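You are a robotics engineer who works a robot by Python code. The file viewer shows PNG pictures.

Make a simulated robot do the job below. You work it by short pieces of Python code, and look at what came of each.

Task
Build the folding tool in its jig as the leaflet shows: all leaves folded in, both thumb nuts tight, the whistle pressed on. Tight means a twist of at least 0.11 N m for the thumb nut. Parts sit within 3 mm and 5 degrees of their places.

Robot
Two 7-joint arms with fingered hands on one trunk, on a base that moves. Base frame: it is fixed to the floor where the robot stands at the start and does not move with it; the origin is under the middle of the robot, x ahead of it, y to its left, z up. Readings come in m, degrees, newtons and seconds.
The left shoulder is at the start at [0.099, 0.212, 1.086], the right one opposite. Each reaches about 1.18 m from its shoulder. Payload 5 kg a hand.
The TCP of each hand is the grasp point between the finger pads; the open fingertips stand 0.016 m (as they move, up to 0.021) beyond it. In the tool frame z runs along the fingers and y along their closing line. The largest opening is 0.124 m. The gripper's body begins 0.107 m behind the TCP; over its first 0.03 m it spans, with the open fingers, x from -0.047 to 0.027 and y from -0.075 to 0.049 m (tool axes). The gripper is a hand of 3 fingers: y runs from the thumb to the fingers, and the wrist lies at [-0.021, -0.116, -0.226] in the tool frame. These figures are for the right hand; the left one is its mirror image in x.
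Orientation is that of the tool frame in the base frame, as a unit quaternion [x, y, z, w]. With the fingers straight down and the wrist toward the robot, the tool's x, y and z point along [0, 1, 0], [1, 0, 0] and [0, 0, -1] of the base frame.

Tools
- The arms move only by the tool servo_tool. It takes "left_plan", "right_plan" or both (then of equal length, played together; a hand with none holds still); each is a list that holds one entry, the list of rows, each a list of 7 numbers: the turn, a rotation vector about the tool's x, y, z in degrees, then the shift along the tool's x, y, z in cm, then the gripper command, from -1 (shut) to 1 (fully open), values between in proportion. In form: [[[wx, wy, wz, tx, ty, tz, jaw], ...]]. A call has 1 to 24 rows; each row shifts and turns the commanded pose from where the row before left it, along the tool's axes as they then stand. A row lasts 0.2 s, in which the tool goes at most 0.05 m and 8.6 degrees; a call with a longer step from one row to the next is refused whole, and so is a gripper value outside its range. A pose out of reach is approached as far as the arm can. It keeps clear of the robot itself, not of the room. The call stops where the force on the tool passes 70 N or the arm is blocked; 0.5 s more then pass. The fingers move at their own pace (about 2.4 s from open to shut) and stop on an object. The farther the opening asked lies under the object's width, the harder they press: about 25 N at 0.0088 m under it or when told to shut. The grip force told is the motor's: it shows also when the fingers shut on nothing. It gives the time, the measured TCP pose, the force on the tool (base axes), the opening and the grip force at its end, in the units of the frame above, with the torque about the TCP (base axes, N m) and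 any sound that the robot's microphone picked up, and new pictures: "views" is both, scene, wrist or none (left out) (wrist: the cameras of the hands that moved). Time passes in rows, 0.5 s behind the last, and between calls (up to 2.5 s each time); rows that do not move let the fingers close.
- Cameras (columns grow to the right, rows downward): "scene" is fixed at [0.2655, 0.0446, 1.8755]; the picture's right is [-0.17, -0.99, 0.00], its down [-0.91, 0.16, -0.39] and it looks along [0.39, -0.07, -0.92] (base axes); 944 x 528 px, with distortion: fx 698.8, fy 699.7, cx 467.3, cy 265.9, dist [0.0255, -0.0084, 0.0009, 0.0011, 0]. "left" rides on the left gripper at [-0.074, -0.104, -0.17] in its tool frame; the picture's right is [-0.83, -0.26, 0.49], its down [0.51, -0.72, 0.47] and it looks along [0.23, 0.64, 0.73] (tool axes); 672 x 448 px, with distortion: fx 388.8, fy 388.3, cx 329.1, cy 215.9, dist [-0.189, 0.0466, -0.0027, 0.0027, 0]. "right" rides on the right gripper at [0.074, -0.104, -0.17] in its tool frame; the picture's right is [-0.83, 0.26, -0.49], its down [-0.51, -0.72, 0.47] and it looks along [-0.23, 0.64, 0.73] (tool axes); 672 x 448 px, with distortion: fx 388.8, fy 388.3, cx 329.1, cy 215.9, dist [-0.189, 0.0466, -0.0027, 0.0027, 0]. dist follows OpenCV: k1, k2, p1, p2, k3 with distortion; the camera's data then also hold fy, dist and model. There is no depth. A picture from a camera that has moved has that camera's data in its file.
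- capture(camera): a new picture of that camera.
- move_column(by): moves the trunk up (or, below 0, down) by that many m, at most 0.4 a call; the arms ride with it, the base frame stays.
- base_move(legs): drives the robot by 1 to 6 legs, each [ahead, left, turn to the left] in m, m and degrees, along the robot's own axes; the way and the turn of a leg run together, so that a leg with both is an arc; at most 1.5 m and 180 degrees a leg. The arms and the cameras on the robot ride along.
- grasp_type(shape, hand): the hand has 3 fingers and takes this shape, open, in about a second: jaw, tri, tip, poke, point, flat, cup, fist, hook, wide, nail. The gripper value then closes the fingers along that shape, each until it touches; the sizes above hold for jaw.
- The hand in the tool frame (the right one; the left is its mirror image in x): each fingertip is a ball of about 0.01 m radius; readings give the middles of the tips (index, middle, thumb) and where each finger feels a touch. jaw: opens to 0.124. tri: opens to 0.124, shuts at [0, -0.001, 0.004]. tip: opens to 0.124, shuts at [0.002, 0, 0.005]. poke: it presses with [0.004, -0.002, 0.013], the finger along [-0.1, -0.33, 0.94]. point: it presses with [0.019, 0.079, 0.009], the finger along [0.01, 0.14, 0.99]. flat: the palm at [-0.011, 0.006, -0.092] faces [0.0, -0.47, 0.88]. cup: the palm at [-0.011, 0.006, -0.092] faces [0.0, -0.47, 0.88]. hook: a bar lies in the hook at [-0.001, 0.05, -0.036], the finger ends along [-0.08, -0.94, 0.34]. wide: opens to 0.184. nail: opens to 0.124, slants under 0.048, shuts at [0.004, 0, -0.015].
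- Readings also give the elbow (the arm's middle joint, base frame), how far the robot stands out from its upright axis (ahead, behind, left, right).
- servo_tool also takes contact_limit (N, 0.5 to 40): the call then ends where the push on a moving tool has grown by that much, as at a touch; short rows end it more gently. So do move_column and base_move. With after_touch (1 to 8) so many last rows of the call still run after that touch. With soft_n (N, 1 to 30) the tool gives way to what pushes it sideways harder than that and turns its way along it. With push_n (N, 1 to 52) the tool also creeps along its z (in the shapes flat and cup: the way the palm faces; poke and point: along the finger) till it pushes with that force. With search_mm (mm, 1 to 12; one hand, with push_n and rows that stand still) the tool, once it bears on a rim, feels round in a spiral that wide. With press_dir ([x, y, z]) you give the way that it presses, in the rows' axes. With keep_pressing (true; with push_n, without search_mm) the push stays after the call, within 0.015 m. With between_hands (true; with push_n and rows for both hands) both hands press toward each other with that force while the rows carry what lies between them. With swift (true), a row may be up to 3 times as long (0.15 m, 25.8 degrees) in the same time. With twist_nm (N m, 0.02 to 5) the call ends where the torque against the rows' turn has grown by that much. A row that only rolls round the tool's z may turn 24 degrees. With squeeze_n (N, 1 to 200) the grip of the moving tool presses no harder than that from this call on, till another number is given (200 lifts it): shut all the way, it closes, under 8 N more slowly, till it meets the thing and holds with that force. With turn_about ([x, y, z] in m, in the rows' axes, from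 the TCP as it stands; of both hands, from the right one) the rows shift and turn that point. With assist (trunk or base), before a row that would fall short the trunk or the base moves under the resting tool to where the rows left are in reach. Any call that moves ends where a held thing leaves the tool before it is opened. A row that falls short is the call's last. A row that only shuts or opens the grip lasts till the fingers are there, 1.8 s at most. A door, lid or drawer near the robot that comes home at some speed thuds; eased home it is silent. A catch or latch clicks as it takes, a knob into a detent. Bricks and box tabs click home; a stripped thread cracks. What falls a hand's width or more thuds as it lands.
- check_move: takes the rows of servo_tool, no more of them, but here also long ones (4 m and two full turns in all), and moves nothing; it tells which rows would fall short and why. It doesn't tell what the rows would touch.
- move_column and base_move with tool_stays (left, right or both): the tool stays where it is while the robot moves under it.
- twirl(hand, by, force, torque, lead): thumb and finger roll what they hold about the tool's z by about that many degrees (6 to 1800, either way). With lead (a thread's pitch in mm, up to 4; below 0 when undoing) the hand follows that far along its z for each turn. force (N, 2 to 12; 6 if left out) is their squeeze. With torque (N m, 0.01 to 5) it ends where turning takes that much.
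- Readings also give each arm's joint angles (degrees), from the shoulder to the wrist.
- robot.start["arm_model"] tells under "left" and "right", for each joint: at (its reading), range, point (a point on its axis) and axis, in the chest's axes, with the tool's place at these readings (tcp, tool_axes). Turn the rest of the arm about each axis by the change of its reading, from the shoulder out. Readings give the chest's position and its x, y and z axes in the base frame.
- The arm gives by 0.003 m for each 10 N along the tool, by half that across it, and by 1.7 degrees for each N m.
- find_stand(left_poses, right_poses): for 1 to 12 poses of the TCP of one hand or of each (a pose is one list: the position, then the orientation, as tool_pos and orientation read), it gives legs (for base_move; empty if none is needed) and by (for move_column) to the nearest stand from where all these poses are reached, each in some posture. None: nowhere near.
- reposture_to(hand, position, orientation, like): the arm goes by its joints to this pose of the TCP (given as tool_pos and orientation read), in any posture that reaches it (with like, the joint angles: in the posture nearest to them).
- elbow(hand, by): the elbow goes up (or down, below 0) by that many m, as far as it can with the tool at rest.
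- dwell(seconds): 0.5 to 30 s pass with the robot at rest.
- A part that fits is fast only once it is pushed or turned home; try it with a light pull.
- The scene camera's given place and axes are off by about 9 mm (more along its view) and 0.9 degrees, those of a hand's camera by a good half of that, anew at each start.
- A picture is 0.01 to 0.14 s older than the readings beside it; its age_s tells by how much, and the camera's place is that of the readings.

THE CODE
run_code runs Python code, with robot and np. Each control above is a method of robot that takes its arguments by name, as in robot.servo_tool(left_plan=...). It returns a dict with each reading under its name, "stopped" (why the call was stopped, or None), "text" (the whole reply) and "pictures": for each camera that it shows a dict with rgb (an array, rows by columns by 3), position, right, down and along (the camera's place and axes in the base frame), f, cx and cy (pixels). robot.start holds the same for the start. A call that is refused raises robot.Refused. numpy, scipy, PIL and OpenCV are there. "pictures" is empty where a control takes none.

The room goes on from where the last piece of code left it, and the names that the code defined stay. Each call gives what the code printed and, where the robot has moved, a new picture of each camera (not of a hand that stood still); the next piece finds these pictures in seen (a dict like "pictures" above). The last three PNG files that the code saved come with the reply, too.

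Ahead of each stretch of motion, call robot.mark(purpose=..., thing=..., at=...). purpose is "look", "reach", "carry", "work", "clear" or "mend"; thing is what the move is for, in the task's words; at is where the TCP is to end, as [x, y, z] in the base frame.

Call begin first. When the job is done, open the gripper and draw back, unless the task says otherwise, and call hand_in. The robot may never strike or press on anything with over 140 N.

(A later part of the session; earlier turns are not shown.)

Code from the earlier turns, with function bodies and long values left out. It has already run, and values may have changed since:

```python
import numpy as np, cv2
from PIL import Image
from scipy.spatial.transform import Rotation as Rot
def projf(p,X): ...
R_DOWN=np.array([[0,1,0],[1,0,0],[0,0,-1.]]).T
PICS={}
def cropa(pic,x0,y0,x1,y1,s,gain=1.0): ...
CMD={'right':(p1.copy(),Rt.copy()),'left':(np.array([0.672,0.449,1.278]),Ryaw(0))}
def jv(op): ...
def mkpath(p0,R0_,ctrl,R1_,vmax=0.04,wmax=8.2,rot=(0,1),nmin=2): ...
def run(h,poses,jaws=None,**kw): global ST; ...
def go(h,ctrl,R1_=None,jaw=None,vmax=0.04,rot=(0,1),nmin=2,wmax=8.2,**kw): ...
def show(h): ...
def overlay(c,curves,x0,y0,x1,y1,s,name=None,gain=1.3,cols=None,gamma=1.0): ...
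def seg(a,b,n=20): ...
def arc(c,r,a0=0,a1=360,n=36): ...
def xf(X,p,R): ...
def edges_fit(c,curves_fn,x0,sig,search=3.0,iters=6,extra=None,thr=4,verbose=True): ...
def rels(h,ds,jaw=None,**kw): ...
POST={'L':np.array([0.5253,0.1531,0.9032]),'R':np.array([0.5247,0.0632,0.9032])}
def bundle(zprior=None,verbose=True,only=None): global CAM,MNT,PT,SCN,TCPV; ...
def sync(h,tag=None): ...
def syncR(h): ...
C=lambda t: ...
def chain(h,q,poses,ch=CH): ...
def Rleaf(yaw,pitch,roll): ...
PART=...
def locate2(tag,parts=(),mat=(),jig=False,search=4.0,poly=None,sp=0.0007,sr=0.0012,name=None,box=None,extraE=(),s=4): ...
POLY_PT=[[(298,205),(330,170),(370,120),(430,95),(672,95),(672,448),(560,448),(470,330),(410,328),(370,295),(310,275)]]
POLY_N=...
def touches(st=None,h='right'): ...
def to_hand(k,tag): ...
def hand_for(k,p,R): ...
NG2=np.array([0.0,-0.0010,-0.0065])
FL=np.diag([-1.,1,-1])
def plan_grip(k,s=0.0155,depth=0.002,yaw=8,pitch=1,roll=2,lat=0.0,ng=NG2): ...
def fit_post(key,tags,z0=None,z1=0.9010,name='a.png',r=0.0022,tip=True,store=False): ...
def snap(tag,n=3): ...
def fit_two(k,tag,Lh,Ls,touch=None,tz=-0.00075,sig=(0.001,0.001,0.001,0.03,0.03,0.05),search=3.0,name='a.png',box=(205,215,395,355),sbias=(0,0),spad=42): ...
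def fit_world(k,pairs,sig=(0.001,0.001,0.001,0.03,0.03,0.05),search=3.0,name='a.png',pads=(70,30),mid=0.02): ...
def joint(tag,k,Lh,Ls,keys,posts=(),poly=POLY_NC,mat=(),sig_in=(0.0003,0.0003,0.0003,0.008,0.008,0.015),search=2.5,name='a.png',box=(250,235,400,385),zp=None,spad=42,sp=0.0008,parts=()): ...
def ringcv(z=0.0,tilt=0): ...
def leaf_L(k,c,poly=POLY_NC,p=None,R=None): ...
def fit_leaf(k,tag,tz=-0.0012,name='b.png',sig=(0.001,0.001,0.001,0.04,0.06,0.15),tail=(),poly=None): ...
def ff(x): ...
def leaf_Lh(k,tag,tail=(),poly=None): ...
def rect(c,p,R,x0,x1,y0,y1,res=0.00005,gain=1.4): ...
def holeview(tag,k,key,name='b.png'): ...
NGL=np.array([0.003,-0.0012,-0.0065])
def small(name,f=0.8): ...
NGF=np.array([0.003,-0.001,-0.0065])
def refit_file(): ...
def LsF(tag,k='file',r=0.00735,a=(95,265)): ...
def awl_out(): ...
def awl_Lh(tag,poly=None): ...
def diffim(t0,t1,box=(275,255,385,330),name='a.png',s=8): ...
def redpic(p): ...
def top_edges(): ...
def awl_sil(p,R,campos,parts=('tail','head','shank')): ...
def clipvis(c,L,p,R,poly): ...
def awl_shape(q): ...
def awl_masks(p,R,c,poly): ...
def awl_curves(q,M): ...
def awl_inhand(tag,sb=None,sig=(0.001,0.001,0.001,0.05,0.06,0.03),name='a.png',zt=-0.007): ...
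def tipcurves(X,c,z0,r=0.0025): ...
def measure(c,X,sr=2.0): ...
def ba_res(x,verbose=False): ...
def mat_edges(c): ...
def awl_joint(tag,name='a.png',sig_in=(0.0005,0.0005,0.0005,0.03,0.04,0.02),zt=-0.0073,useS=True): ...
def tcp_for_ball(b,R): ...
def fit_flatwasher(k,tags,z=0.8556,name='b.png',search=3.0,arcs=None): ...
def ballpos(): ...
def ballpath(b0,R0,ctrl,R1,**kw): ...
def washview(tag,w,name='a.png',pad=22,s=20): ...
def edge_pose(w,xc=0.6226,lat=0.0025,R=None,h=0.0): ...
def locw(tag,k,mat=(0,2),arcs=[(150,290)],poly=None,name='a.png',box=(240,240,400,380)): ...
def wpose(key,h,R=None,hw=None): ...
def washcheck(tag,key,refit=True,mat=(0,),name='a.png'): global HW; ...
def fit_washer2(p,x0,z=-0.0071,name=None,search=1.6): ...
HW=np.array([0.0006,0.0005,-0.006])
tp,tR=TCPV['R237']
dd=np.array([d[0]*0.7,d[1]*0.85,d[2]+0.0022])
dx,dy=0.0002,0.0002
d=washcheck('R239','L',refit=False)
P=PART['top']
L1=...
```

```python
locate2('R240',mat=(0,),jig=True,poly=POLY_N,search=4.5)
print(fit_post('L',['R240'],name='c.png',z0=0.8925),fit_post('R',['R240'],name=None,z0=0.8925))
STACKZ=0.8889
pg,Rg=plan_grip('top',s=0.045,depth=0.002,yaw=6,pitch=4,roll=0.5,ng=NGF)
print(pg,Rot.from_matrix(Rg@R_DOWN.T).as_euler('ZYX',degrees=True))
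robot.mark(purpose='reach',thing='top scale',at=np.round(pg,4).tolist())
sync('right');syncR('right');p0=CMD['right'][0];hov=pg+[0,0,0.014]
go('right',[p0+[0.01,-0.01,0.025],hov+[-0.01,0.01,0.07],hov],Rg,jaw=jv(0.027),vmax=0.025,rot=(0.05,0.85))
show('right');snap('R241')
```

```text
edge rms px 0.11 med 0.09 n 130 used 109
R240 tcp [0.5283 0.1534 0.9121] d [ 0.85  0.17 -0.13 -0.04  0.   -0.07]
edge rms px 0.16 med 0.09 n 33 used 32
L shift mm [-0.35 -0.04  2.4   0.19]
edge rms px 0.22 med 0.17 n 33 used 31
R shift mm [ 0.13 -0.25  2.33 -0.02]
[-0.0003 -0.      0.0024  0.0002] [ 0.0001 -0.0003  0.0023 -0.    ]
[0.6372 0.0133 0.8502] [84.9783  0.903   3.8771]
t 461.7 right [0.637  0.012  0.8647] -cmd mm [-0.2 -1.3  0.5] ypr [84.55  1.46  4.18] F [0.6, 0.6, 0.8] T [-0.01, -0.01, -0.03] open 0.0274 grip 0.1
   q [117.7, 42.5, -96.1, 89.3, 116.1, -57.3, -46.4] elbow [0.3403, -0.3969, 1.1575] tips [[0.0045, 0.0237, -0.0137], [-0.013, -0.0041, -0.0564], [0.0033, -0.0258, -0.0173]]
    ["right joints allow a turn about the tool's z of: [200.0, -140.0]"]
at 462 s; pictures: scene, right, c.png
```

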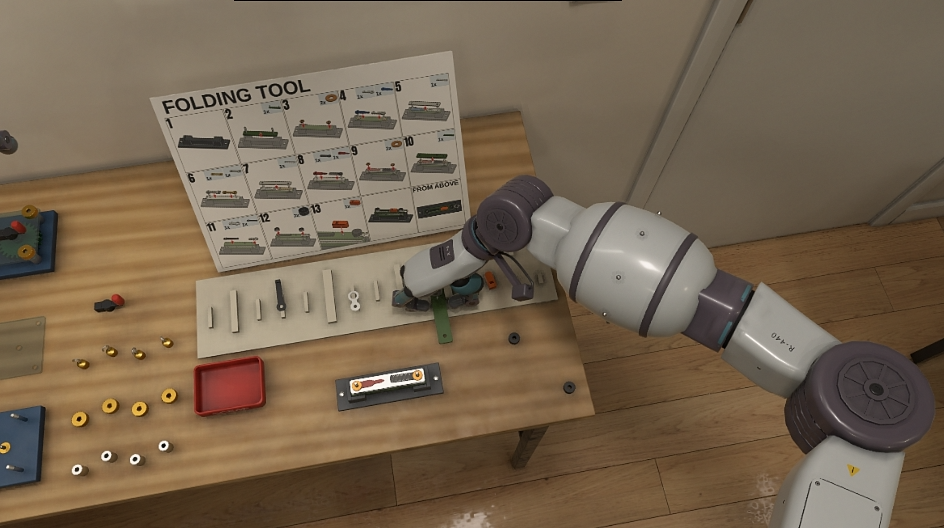

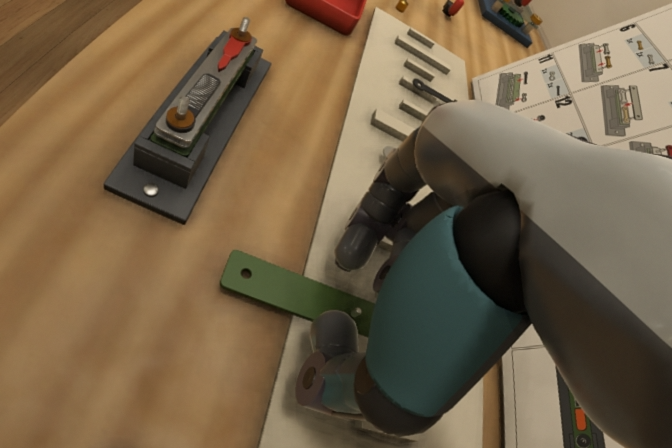

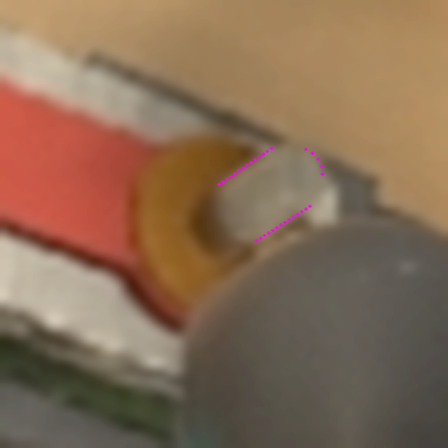

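```python
P=PART['top']
blob=projf(PICS['R241'],xf(np.array([[-0.016,-0.018,0],[0.07,-0.018,0],[0.07,0.016,0],[-0.016,0.016,0]]),P['p'],P['R']))
tp,tR,E=locate2('R241',mat=(0,),jig=True,poly=POLY_N+[blob],search=4.5)
LhT=[seg([-0.007,-0.011,0],[0.028,-0.011,0],18),seg([-0.007,-0.011,-0.004],[0.028,-0.011,-0.004],18),seg([-0.007,0.011,0],[0.03,0.011,0],18),seg([-0.011,-0.007,0],[-0.011,0.007,0],8),arc([0,0,0],0.0026,0,360,14)]
fit_world('top',[('R241',LhT+[seg([0.032,0.011,0],[0.066,0.011,0],14)])],sig=(0.002,0.002,0.0005,0.04,0.002,0.002),search=3,pads=(85,30),mid=0.03)
print(fit_post('L',['R240','R241'],name='b.png',z0=0.8935),fit_post('R',['R240','R241'],name='c.png',z0=0.8935))
pg,Rg=plan_grip('top',s=0.045,depth=0.002,yaw=6,pitch=4,roll=0.5,ng=NGF);print(pg,pg-tp,Rot.from_matrix(Rg@R_DOWN.T).as_euler('ZYX',degrees=True))
```

```text
edge rms px 0.13 med 0.07 n 204 used 195
R241 tcp [0.6375 0.0118 0.8648] d [ 0.51 -0.2   0.11 -0.03  0.03  0.  ]
edge rms px 0.19 med 0.10 n 90 used 83
top [0.5889 0.0118 0.8589] ypr [ 0.78 -0.05  0.01]
edge rms px 0.16 med 0.07 n 66 used 45
L shift mm [-0.29 -0.09  2.41  0.03]
edge rms px 0.26 med 0.16 n 66 used 59
R shift mm [ 0.21 -0.24  2.35  0.21]
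[-0.0003 -0.0001  0.0024  0.    ] [ 0.0002 -0.0002  0.0023  0.0002]
[0.6365 0.0131 0.8503] [-0.001   0.0013 -0.0145] [84.7893  0.9046  3.8763]
at 462 s; pictures: a.png, b.png, c.png
```

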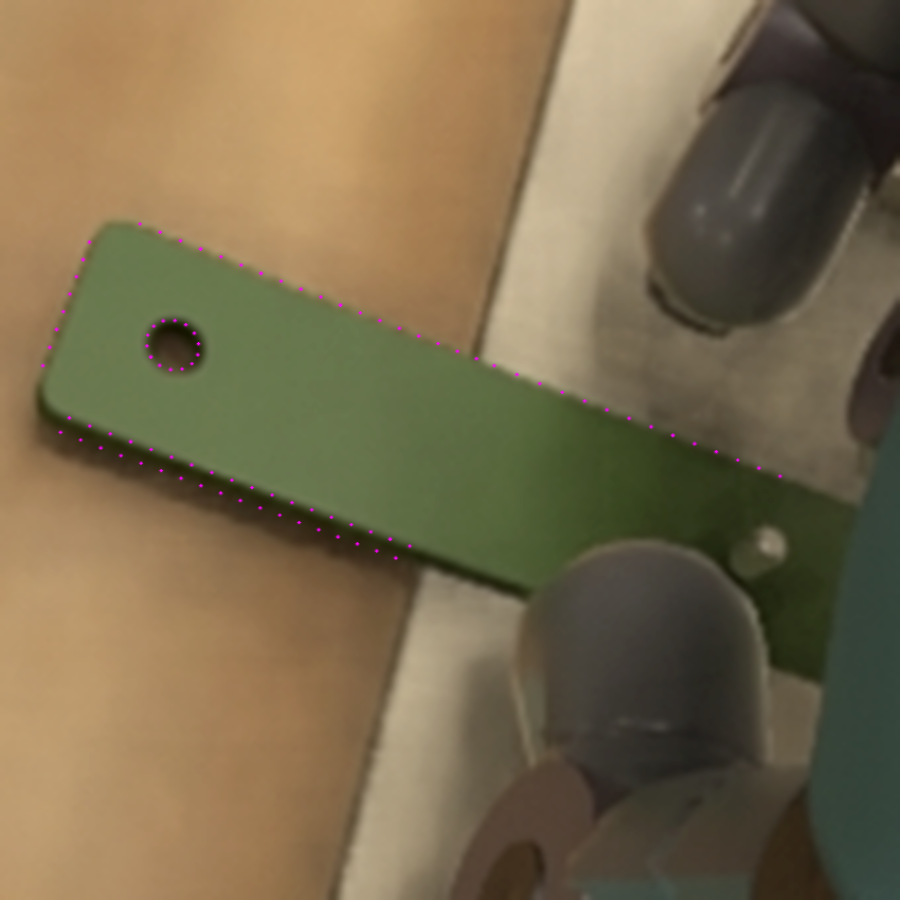

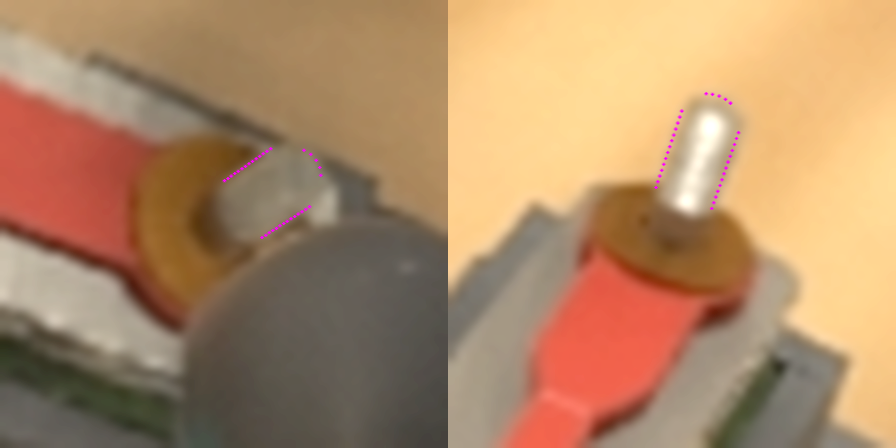

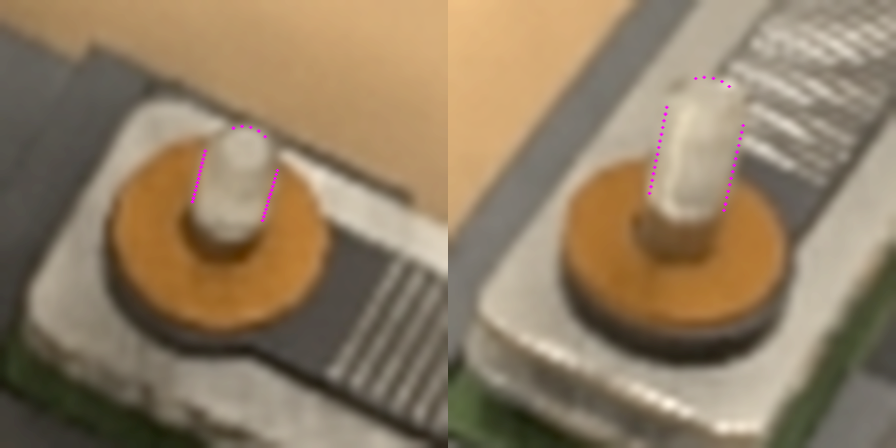

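```python
POST['L']=np.array([0.5262,0.1524,0.9025]);POST['R']=np.array([0.5266,0.0622,0.9025])
sync('right','R241');d=pg-CMD['right'][0];d[:2]*=0.8
rels('right',[d*[a,a,b] for a,b in ((0.3,0.15),(0.7,0.42),(1,0.7),(1,0.9),(1,1.0))],contact_limit=2);show('right');snap('R242')
def topblob(tag,p=None,R=None):
    P=PART['top'];return projf(C(tag),xf(np.array([[-0.016,-0.018,0],[0.07,-0.018,0],[0.07,0.016,0],[-0.016,0.016,0]]),P['p'] if p is None else p,P['R'] if R is None else R))
tp,tR,E=locate2('R242',mat=(0,),jig=True,poly=POLY_N+[topblob('R242')],search=4.5)
fit_world('top',[('R242',LhT)],sig=(0.001,0.001,0.0003,0.02,0.002,0.002),search=3,pads=(85,30),mid=0.03)
to_hand('top','R242');P=PART['top']
print('top edges in tool',[np.round((P['tp']+P['tR']@[0.045,y,0])*1000,2) for y in (0.011,-0.011)])
```

```text
!! stopped in row 5 (right hand): the force on the tool changed by as much as was asked; the commanded pose now lies on the row's line, as far along as the tool got []
t 463.5 right [0.6346 0.0115 0.8512] -cmd mm [-2.1 -1.3  0.9] ypr [84.55  1.46  4.18] F [0.3, 0.1, 1.9] T [0.03, 0.02, -0.02] open 0.028 grip 0.0
   q [116.5, 42.5, -96.0, 89.3, 115.4, -56.6, -46.8] elbow [0.3399, -0.3975, 1.148] tips [[0.0045, 0.0237, -0.0137], [-0.013, -0.0041, -0.0564], [0.0033, -0.0258, -0.0173]]
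    ['right_touch: [[0.0084, 0.0171, -0.0037], -, -]', "right joints allow a turn about the tool's z of: [200.0, -140.0]", "stopped in row 5 (right hand): the force on the tool changed by as much as was asked; the commanded pose now lies on the row's line, as far along as the tool got"]
edge rms px 0.18 med 0.10 n 208 used 207
R242 tcp [0.6355 0.0113 0.8504] d [ 0.92 -0.2  -0.75 -0.01  0.03  0.03]
edge rms px 0.23 med 0.13 n 76 used 74
top [0.589  0.0118 0.859 ] ypr [ 0.93 -0.06  0.01]
top edges in tool [array([ 3.52, 11.76, -8.7 ]), array([  1.05, -10.1 ,  -8.31])]
at 464 s; pictures: scene, right, a.png
```

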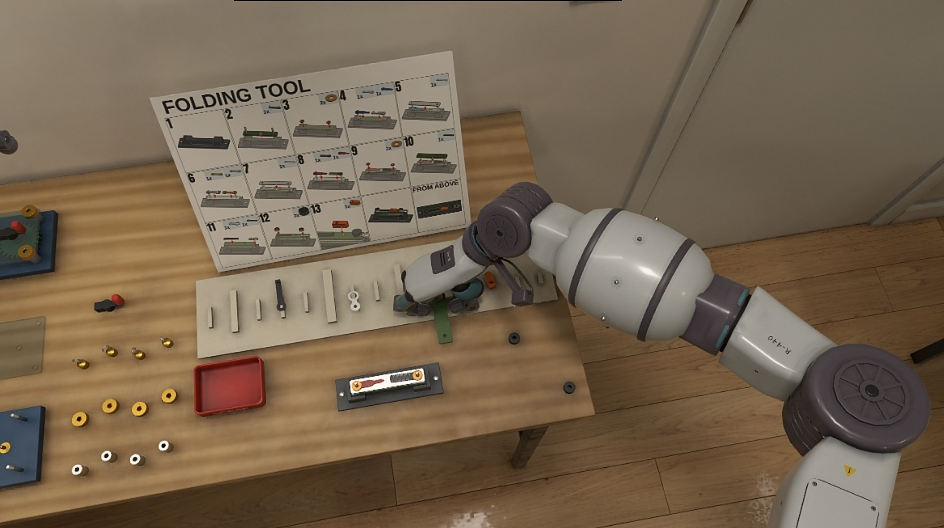

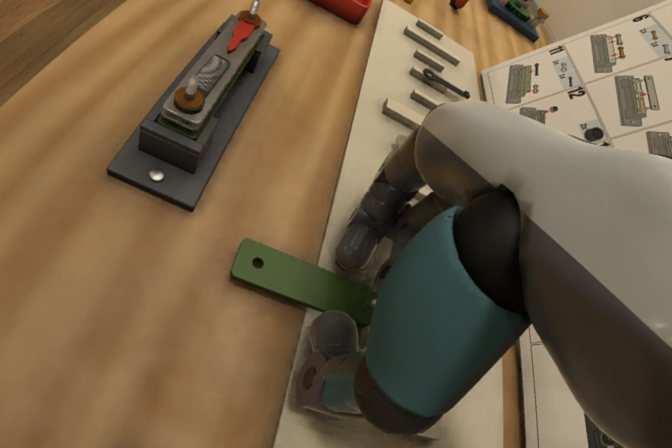

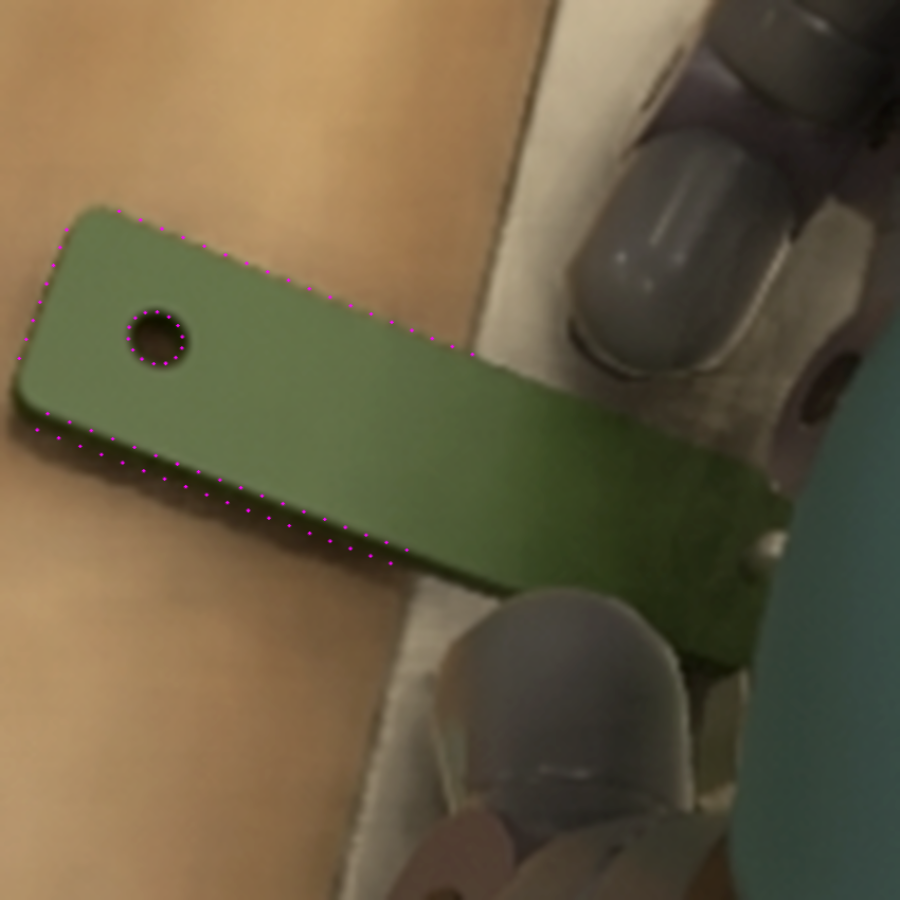

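```python
sync('right','R242');syncR('right')
rels('right',[(0.0003,0.0008,0.0003),(0.0005,0.0015,0.0004)]+[(0.0005,0.0015,0.0004)]*4,-1.0,squeeze_n=7);show('right');snap('R243')
tp,tR,E=locate2('R243',mat=(0,),jig=True,poly=POLY_N+[topblob('R243')],search=4.5)
fit_world('top',[('R243',LhT)],sig=(0.001,0.001,0.0003,0.03,0.003,0.02),search=4,pads=(85,30),mid=0.03)
to_hand('top','R243');P=PART['top']
print('top edges in tool',[np.round((P['tp']+P['tR']@[0.045,y,0])*1000,2) for y in (0.011,-0.011)],np.round(Rot.from_matrix(FL@P['tR']).as_euler('ZYX',degrees=True),2))
print('touch in part',[None if t is None else np.round(P['tR'].T@(t-P['tp'])*1000,1) for t in touches()])
```

```text
t 465.7 right [0.6365 0.0147 0.8517] -cmd mm [0.5 1.9 0.9] ypr [84.55  1.46  4.18] F [-0.1, 0.1, -0.8] T [0.01, -0.01, 0.03] open 0.0127 grip 6.4
   q [116.6, 42.3, -96.0, 89.3, 115.2, -56.6, -46.5] elbow [0.3436, -0.3946, 1.1499] tips [[0.0048, 0.0164, -0.0142], [-0.0132, -0.004, -0.0701], [0.0036, -0.0218, -0.0159]]
    ['left_mean force: [0.14, -0.06, 0.21]', 'right_mean force: [0.24, -0.13, 0.04]', 'right_touch: [[-0.0017, 0.0083, -0.0057], -, [0.0022, -0.0139, -0.005]]', "right joints allow a turn about the tool's z of: [200.0, -140.0]"]
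edge rms px 0.17 med 0.09 n 207 used 204
R243 tcp [0.6358 0.014  0.8515] d [-0.66 -0.75 -0.24 -0.04  0.04  0.04]
edge rms px 0.21 med 0.11 n 76 used 72
top [0.5887 0.0116 0.8591] ypr [ 0.32 -0.08  0.97]
top edges in tool [array([ 3.58,  8.41, -7.9 ]), array([  1.32, -13.45,  -7.12])] [ 5.75 -4.42  2.05]
touch in part [array([50.1, 10.3, -2.6]), None, array([ 43.9, -11.4,  -2. ])]
at 466 s; pictures: scene, right, a.png
```

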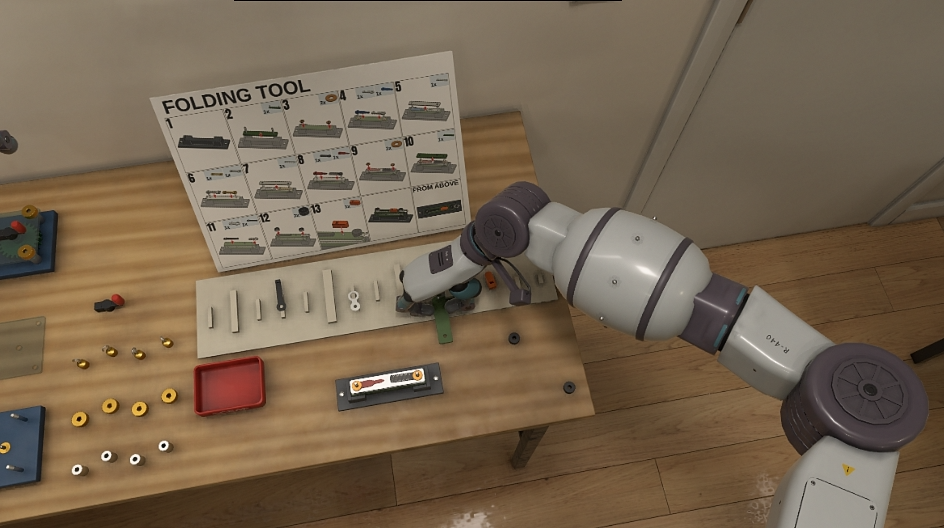

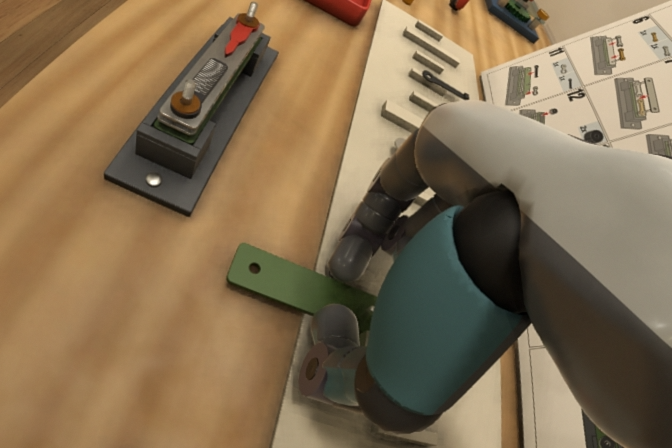

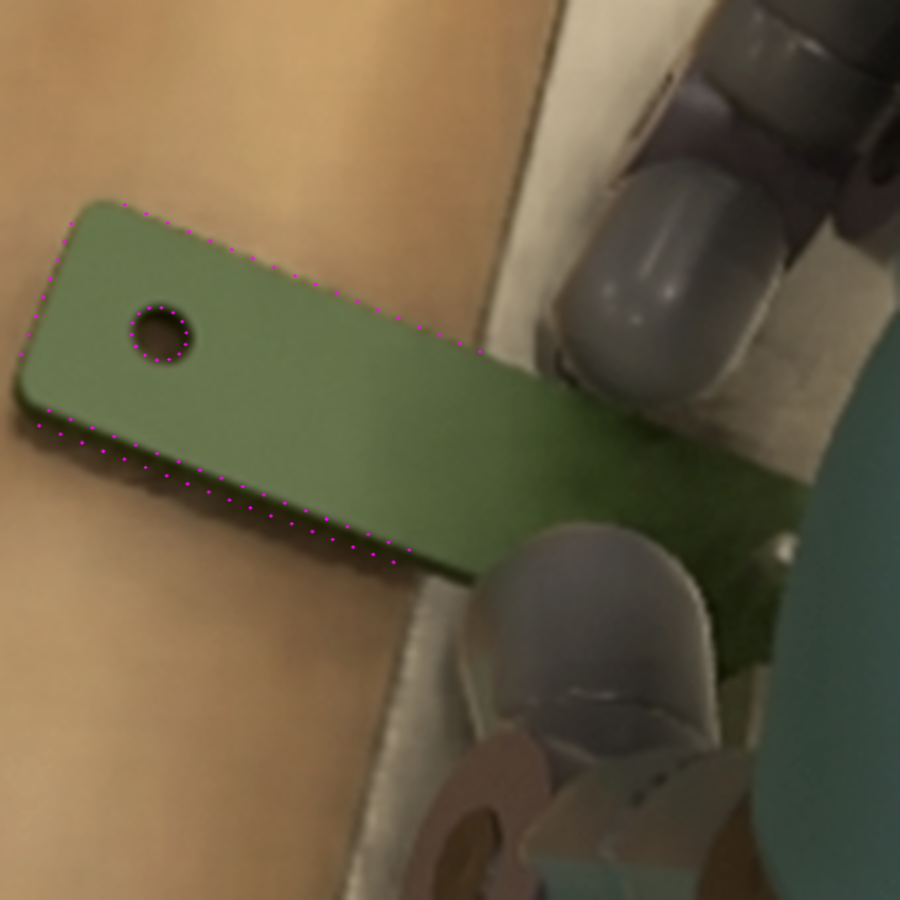

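```python
sync('right');syncR('right')
robot.mark(purpose='carry',thing='top scale',at=[0.527,0.105,0.885])
rels('right',[(0,0,0.001),(0,0,0.003),(0,0,0.006),(0,0,0.008)],-1.0);show('right');snap('R244')
ST=robot.dwell(seconds=1.2);show('right');snap('R245')
diffim('R244','R245',box=(220,230,390,340),s=5,name='b.png')
tp,tR,E=locate2('R245',mat=(0,),jig=True,poly=POLY_N+[topblob('R243')],search=4.5)
LsT=[seg([-0.007,-0.011,0],[0.015,-0.011,0],8),seg([-0.007,0.011,0],[0.015,0.011,0],8),seg([-0.011,-0.007,-0.002],[-0.011,0.007,-0.002],6)]
fit_two('top','R245',LhT,None,sig=(0.001,0.001,0.001,0.03,0.03,0.04),search=4,box=(215,225,395,345))
P=PART['top'];print('top edges in tool',[np.round((P['tp']+P['tR']@[0.045,y,0])*1000,2) for y in (0.011,-0.011)])
```

```text
t 466.9 right [0.6372 0.0137 0.8583] -cmd mm [ 0.7 -1.  -1.4] ypr [84.55  1.46  4.18] F [0.7, 1.1, -0.4] T [0.03, 0.01, 0.0] open 0.0127 grip 7.3
   q [117.0, 42.4, -95.6, 89.3, 115.3, -57.2, -46.2] elbow [0.3428, -0.3962, 1.1513] tips [[0.0051, 0.0162, -0.013], [-0.0132, -0.004, -0.0701], [0.0036, -0.0218, -0.0159]]
    ['right_touch: [[-0.0018, 0.0088, -0.0052], -, [0.0033, -0.0136, -0.006]]', "right joints allow a turn about the tool's z of: [200.0, -140.0]"]
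t 468.1 right [0.6371 0.0138 0.858 ] -cmd mm [ 0.6 -0.9 -1.7] ypr [84.55  1.46  4.18] F [1.1, 1.4, 0.3] T [-0.02, 0.02, 0.02] open 0.0127 grip 6.9
   q [116.9, 42.4, -95.6, 89.3, 115.3, -57.2, -46.2] elbow [0.3428, -0.3962, 1.1513] tips [[0.0051, 0.0162, -0.013], [-0.0132, -0.004, -0.0701], [0.0036, -0.0218, -0.0159]]
    ['left_mean force: [-0.13, 0.17, 0.16]', 'right_mean force: [0.1, 0.57, -0.09]', 'right_touch: [[-0.0012, 0.0086, -0.0057], -, [0.0023, -0.0136, -0.0064]]']
edge rms px 0.15 med 0.09 n 205 used 198
R245 tcp [0.6365 0.0135 0.859 ] d [-0.6  -0.26  1.05 -0.04  0.04  0.05]
edge rms px 0.18 med 0.08 n 76 used 73
top hole in tool [ 0.047  -0.0069 -0.0045] ypr [ 5.41 -4.41  1.73]
top edges in tool [array([ 3.42,  8.31, -8.26]), array([  1.29, -13.57,  -7.59])]
at 468 s; pictures: scene, right, b.png, a.png
```

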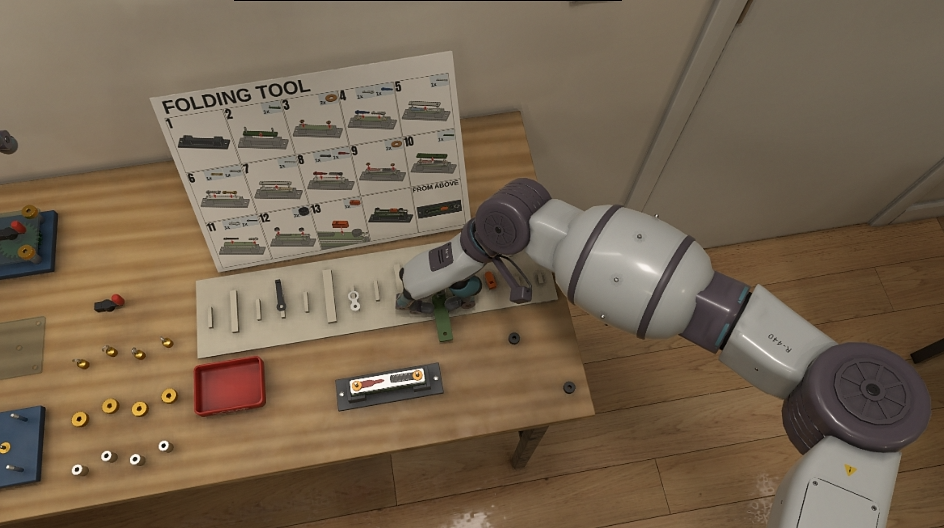

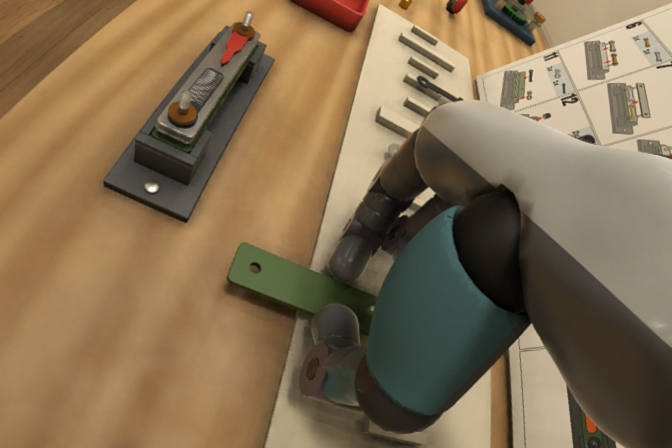

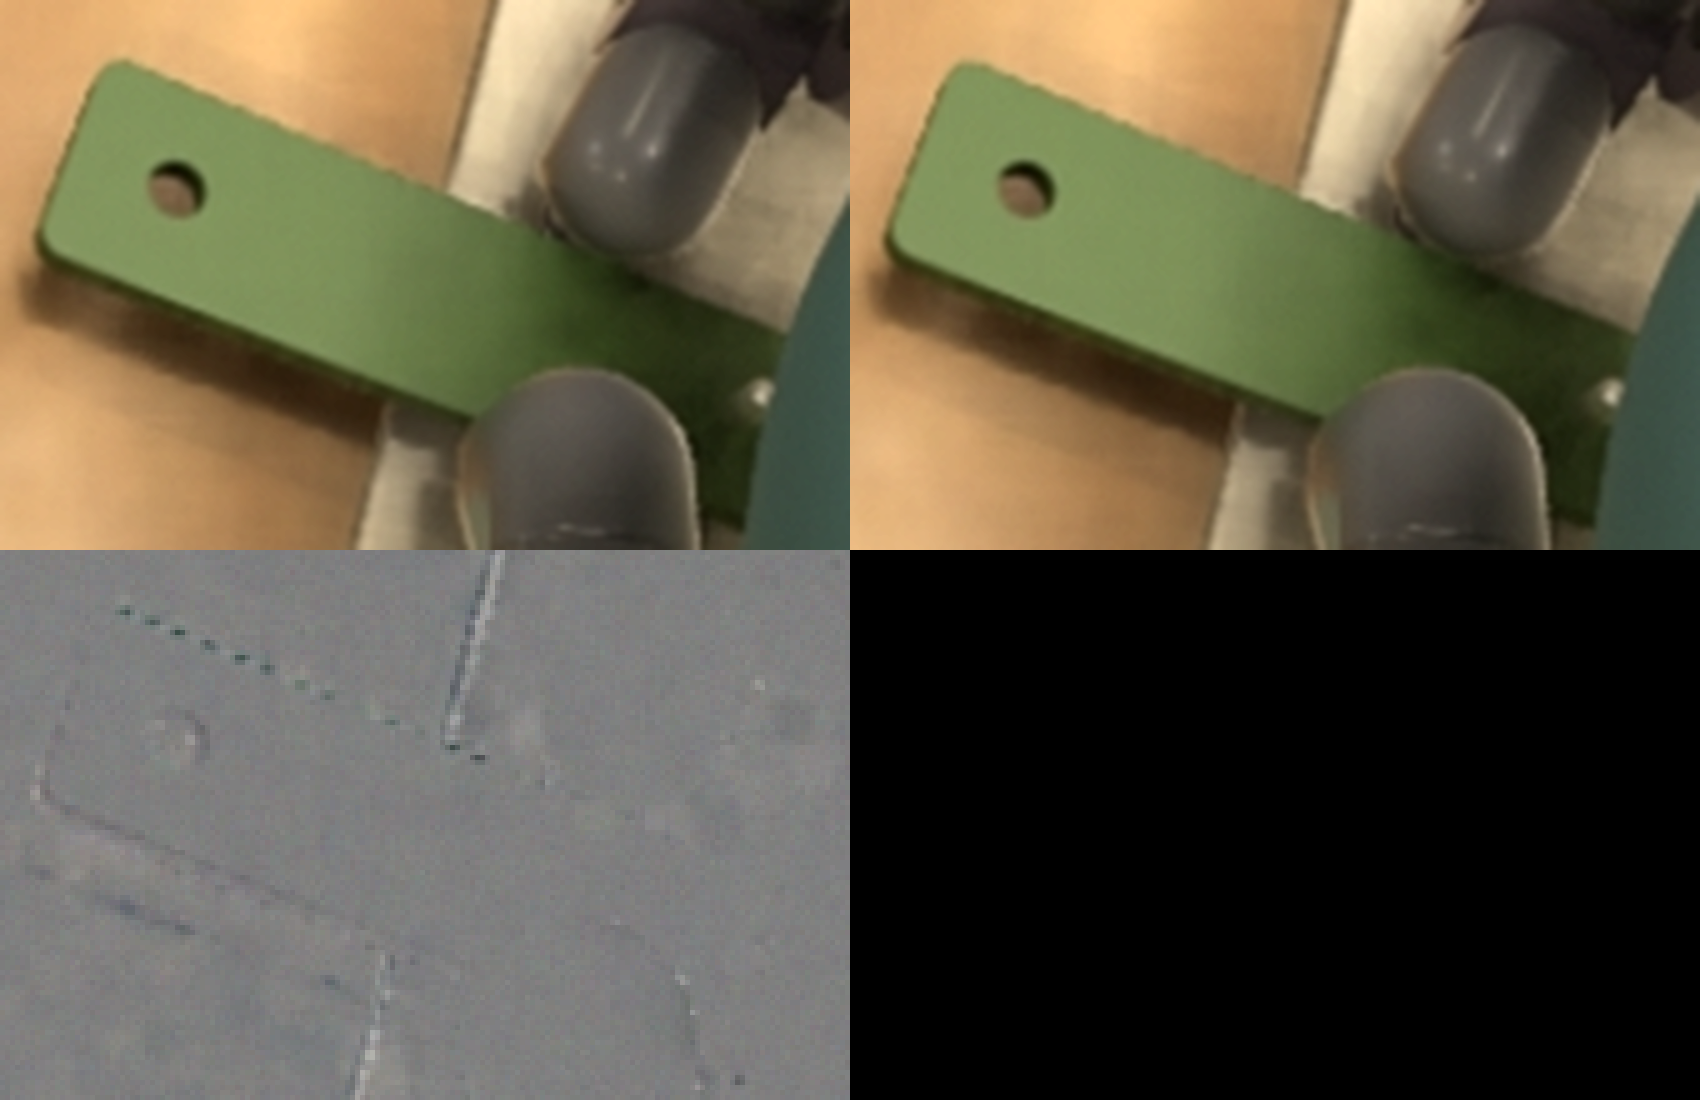

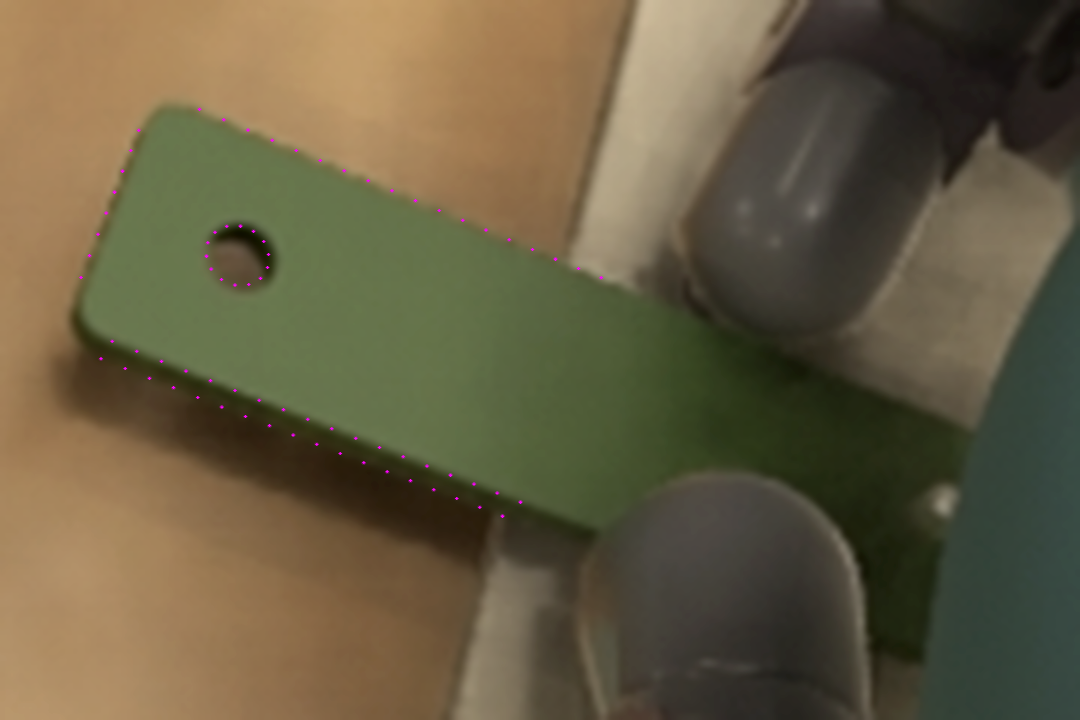

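```python
P=PART['top']
cams=[CAM['R241'],CAM['R242'],CAM['R206']]
p0=np.array([0.589,0.0118,0.8588]);
def curvesT(w,t,e,r,full=False):
    L=[seg([-0.007,-w,0],[0.028,-w,0],18),seg([-0.007,w,0],[0.03,w,0],18),seg([-e,-0.007,0],[-e,0.007,0],8),arc([0,0,0],r,0,360,20)]
    if full: L+=[seg([0.034,-w,-t],[0.040,-w,-t],6)]
    return L
def f(x):
    out=[]
    for i,c in enumerate(cams):
        dp=np.r_[x[5+2*i:7+2*i],x[11]];R=Rleaf(np.radians(0.85)+x[4],0,0)
        L=curvesT(0.011+x[0],0.004+x[1],0.011+x[2],0.0027+x[3],full=(i==0))
        if i==2: L+=[seg([0.032,-0.011-x[0],-0.004-x[1]],[0.055,-0.011-x[0],-0.004-x[1]],12),seg([0.032,0.011+x[0],0],[0.09,0.011+x[0],0],20),arc([0.09,0,0],0.0027+x[3],0,360,12)]
        out.append([xf(X,p0+dp,R) for X in L])
    return out
x=edges_fit(cams,f,np.zeros(12),[0.001]*4+[0.02]+[0.001]*6+[0.0002],search=2.5);print(np.round(x*1000,2))
ims=[]
for c,cv in zip(cams,f(x)):
    u,v=np.round(projf(c,p0+[0.018,0,0])[0]).astype(int);ims.append(overlay(c,cv,u-52,v-40,u+52,v+40,6,gain=1.2,gamma=0.85,cols=[(255,0,255)]*9))
Image.fromarray(np.hstack(ims)).save('a.png');small('a.png')
```

```text
edge rms px 0.14 med 0.08 n 242 used 239
[ 0.01 -0.5   0.46  0.13  2.06  0.3  -0.    0.34  0.04  0.38  0.04  0.11]
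at 468 s; pictures: a.png
```

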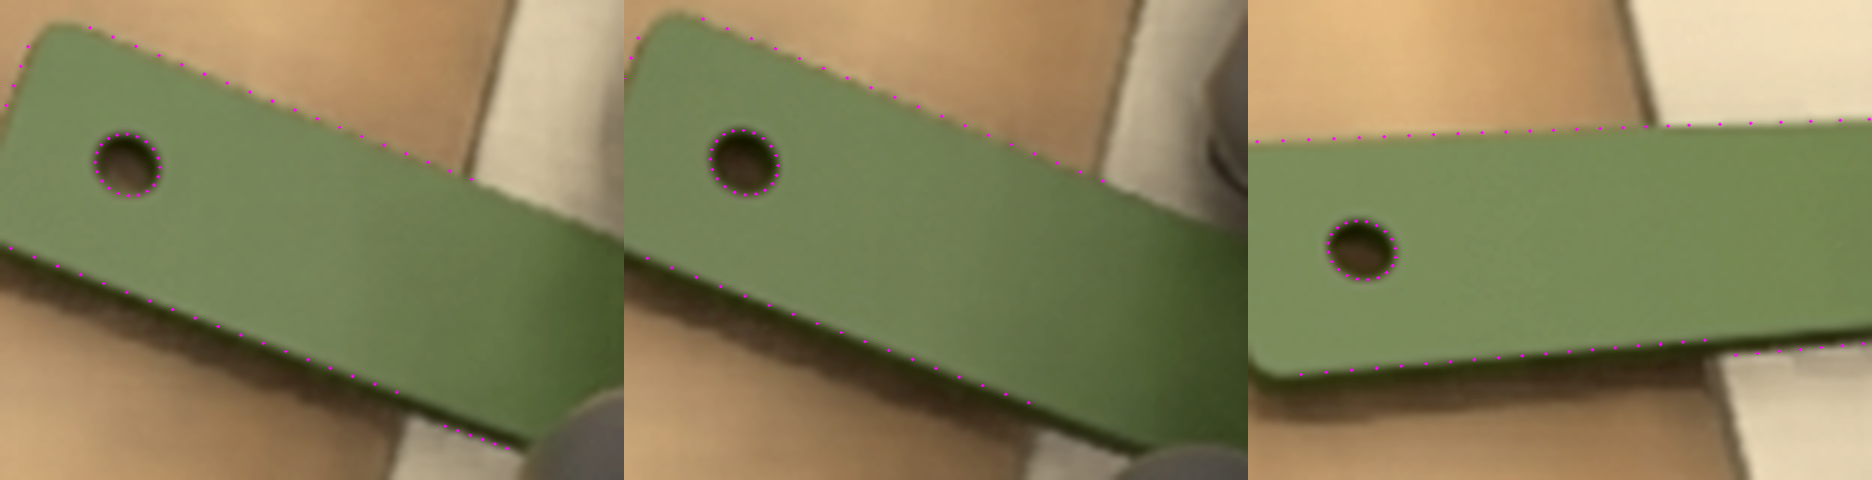

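```python
P=PART['top'];P['t']=0.0038;P['hr']=0.00283
LhT=[seg([-0.007,-0.011,0],[0.028,-0.011,0],18),seg([-0.007,0.011,0],[0.03,0.011,0],18),seg([-0.01146,-0.007,0],[-0.01146,0.007,0],8),arc([0,0,0],0.00283,0,360,20)]
P['p']=np.array([0.589,0.0116,0.8589]);P['R']=Rleaf(0.005,0,0)
fit_world('top',[('R243',LhT)],sig=(0.001,0.001,0.0001,0.03,0.001,0.01),search=3,name=None);to_hand('top','R243')
print(P['tp'],np.round(Rot.from_matrix(FL@P['tR']).as_euler('ZYX',degrees=True),2))
fit_two('top','R245',LhT,None,sig=(0.0005,0.0005,0.0003,0.02,0.01,0.02),search=3,box=(215,225,395,345),name='b.png')
dv=POST['R']-POST['L'];YT=np.arctan2(dv[1],dv[0]);RT=Rleaf(YT,0,0);print(np.degrees(YT))
ph,Rh=hand_for('top',POST['L']+[0,0,P['t']+0.008],RT);print(ph,Rot.from_matrix(Rh@R_DOWN.T).as_euler('ZYX',degrees=True))
sync('right');syncR('right');p0=CMD['right'][0]
ps=mkpath(p0,CMD['right'][1],[p0+[0,0,0.055],p0+[-0.02,0.02,0.075],ph+[0.01,-0.01,0.035],ph],Rh,vmax=0.018,wmax=7.5,rot=(0.12,0.88))
print(len(ps))
for p,R in ps:
    ends=[p+R@(P['tp']+P['tR']@[s,0,-0.004]) for s in (-0.011,0.101)];print(np.round(ends[0],3),np.round(ends[1],3))
q=chain('right',np.array(ST['right_joint angles'],float),ps[::4])
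```

```text
edge rms px 0.13 med 0.08 n 64 used 64
top [0.5891 0.0117 0.8589] ypr [ 0.3 -0.   0.8]
[ 0.0467 -0.0068 -0.0039] [ 5.73 -4.34  1.88]
edge rms px 0.13 med 0.08 n 64 used 64
top hole in tool [ 0.0466 -0.0066 -0.0039] ypr [ 5.57 -4.31  2.08]
-89.7459183861088
[0.5282 0.1059 0.9068] [-5.3091  2.4847  4.0921]
20
[0.58  0.012 0.861] [0.692 0.012 0.862]
[0.58  0.012 0.863] [0.692 0.012 0.863]
[0.58  0.012 0.866] [0.692 0.012 0.866]
[0.579 0.013 0.872] [0.691 0.012 0.872]
[0.578 0.018 0.88 ] [0.69  0.008 0.88 ]
[0.577 0.027 0.89 ] [0.687 0.004 0.89 ]
[0.575 0.038 0.901] [0.681 0.001 0.901]
[0.57  0.051 0.912] [0.67  0.001 0.912]
[0.563 0.066 0.921] [0.656 0.004 0.92 ]
[0.557 0.081 0.926] [0.641 0.008 0.926]
[0.55  0.096 0.93 ] [0.625 0.013 0.93 ]
[0.544 0.111 0.932] [0.607 0.018 0.931]
[0.539 0.125 0.932] [0.589 0.025 0.932]
[0.534 0.137 0.93 ] [0.571 0.032 0.93 ]
[0.531 0.147 0.927] [0.555 0.038 0.927]
[0.531 0.155 0.923] [0.541 0.043 0.923]
[0.53  0.159 0.919] [0.532 0.047 0.919]
[0.528 0.162 0.914] [0.528 0.05  0.914]
[0.526 0.163 0.911] [0.527 0.051 0.911]
[0.526 0.163 0.91 ] [0.527 0.051 0.91 ]
[0.637 0.014 0.858] e 0.0000 m 53.1 [111.  42. -86.  89. 109. -62. -44.] elbow [ 0.337 -0.396  1.115]
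[0.636 0.015 0.876] e 0.0000 m 52.3 [109.  43. -82.  92. 105. -63. -36.] elbow [ 0.33  -0.403  1.107]
[0.612 0.036 0.917] e 0.0000 m 37.7 [111.  48. -82. 106.  83. -57.   9.] elbow [ 0.31  -0.429  1.128]
[0.566 0.074 0.928] e 0.0000 m 24.4 [112.  45. -83. 120.  59. -70.  58.] elbow [ 0.324 -0.414  1.131]
[0.533 0.102 0.915] e 0.0000 m 19.4 [118.  38. -92. 125.  51. -86.  95.] elbow [ 0.364 -0.366  1.161]
at 468 s; pictures: b.png
```

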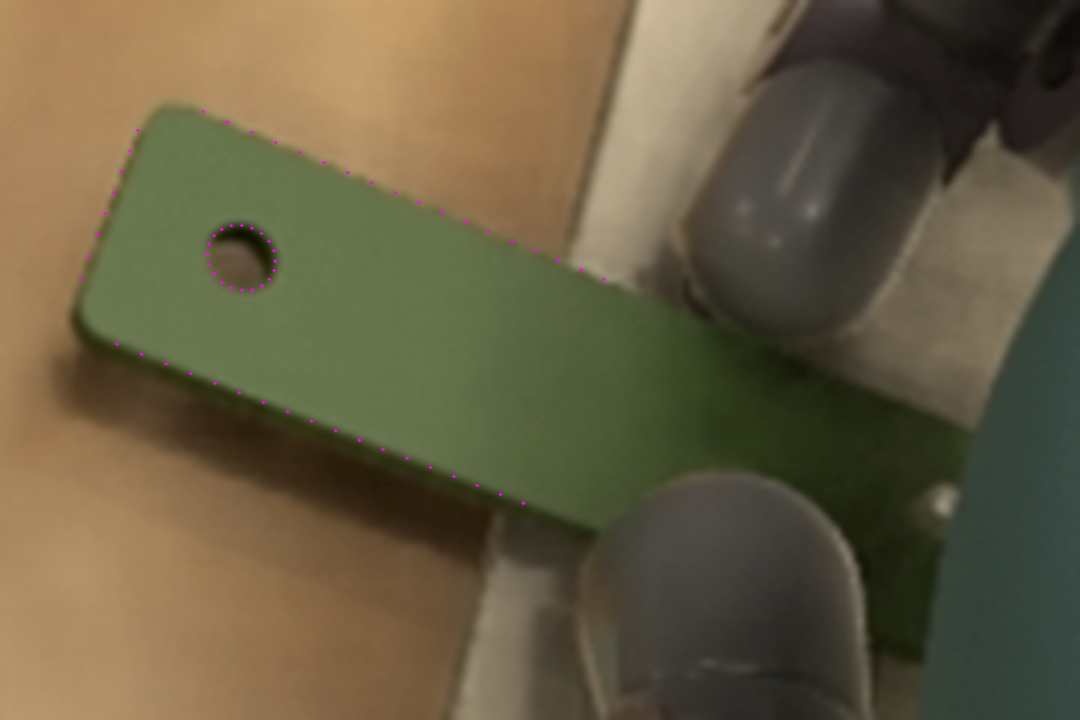

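```python
run('right',ps,-1.0);show('right');snap('R246')
diffim('R245','R246',box=(220,230,390,340),s=5,name='b.png')
Image.fromarray(cropa(PICS['SR246'],320,330,460,430,8,1.2)).save('c.png')
```

```text
t 472.2 right [0.5274 0.1045 0.9069] -cmd mm [-0.8 -1.4  0.1] ypr [-4.94  2.53  4.03] F [-0.5, 0.2, 0.3] T [-0.04, 0.04, 0.04] open 0.0126 grip 7.1
   q [130.6, 35.9, -106.0, 125.2, 54.5, -78.0, 102.7] elbow [0.3707, -0.3473, 1.2373] tips [[0.0053, 0.0157, -0.0136], [-0.0132, -0.004, -0.0701], [0.0036, -0.0218, -0.0159]]
    ['right_touch: [[-0.0009, 0.0088, -0.0041], -, [0.0, -0.0136, -0.006]]', "right joints allow a turn about the tool's z of: [80.0, -250.0]"]
at 472 s; pictures: scene, right, b.png, c.png
```

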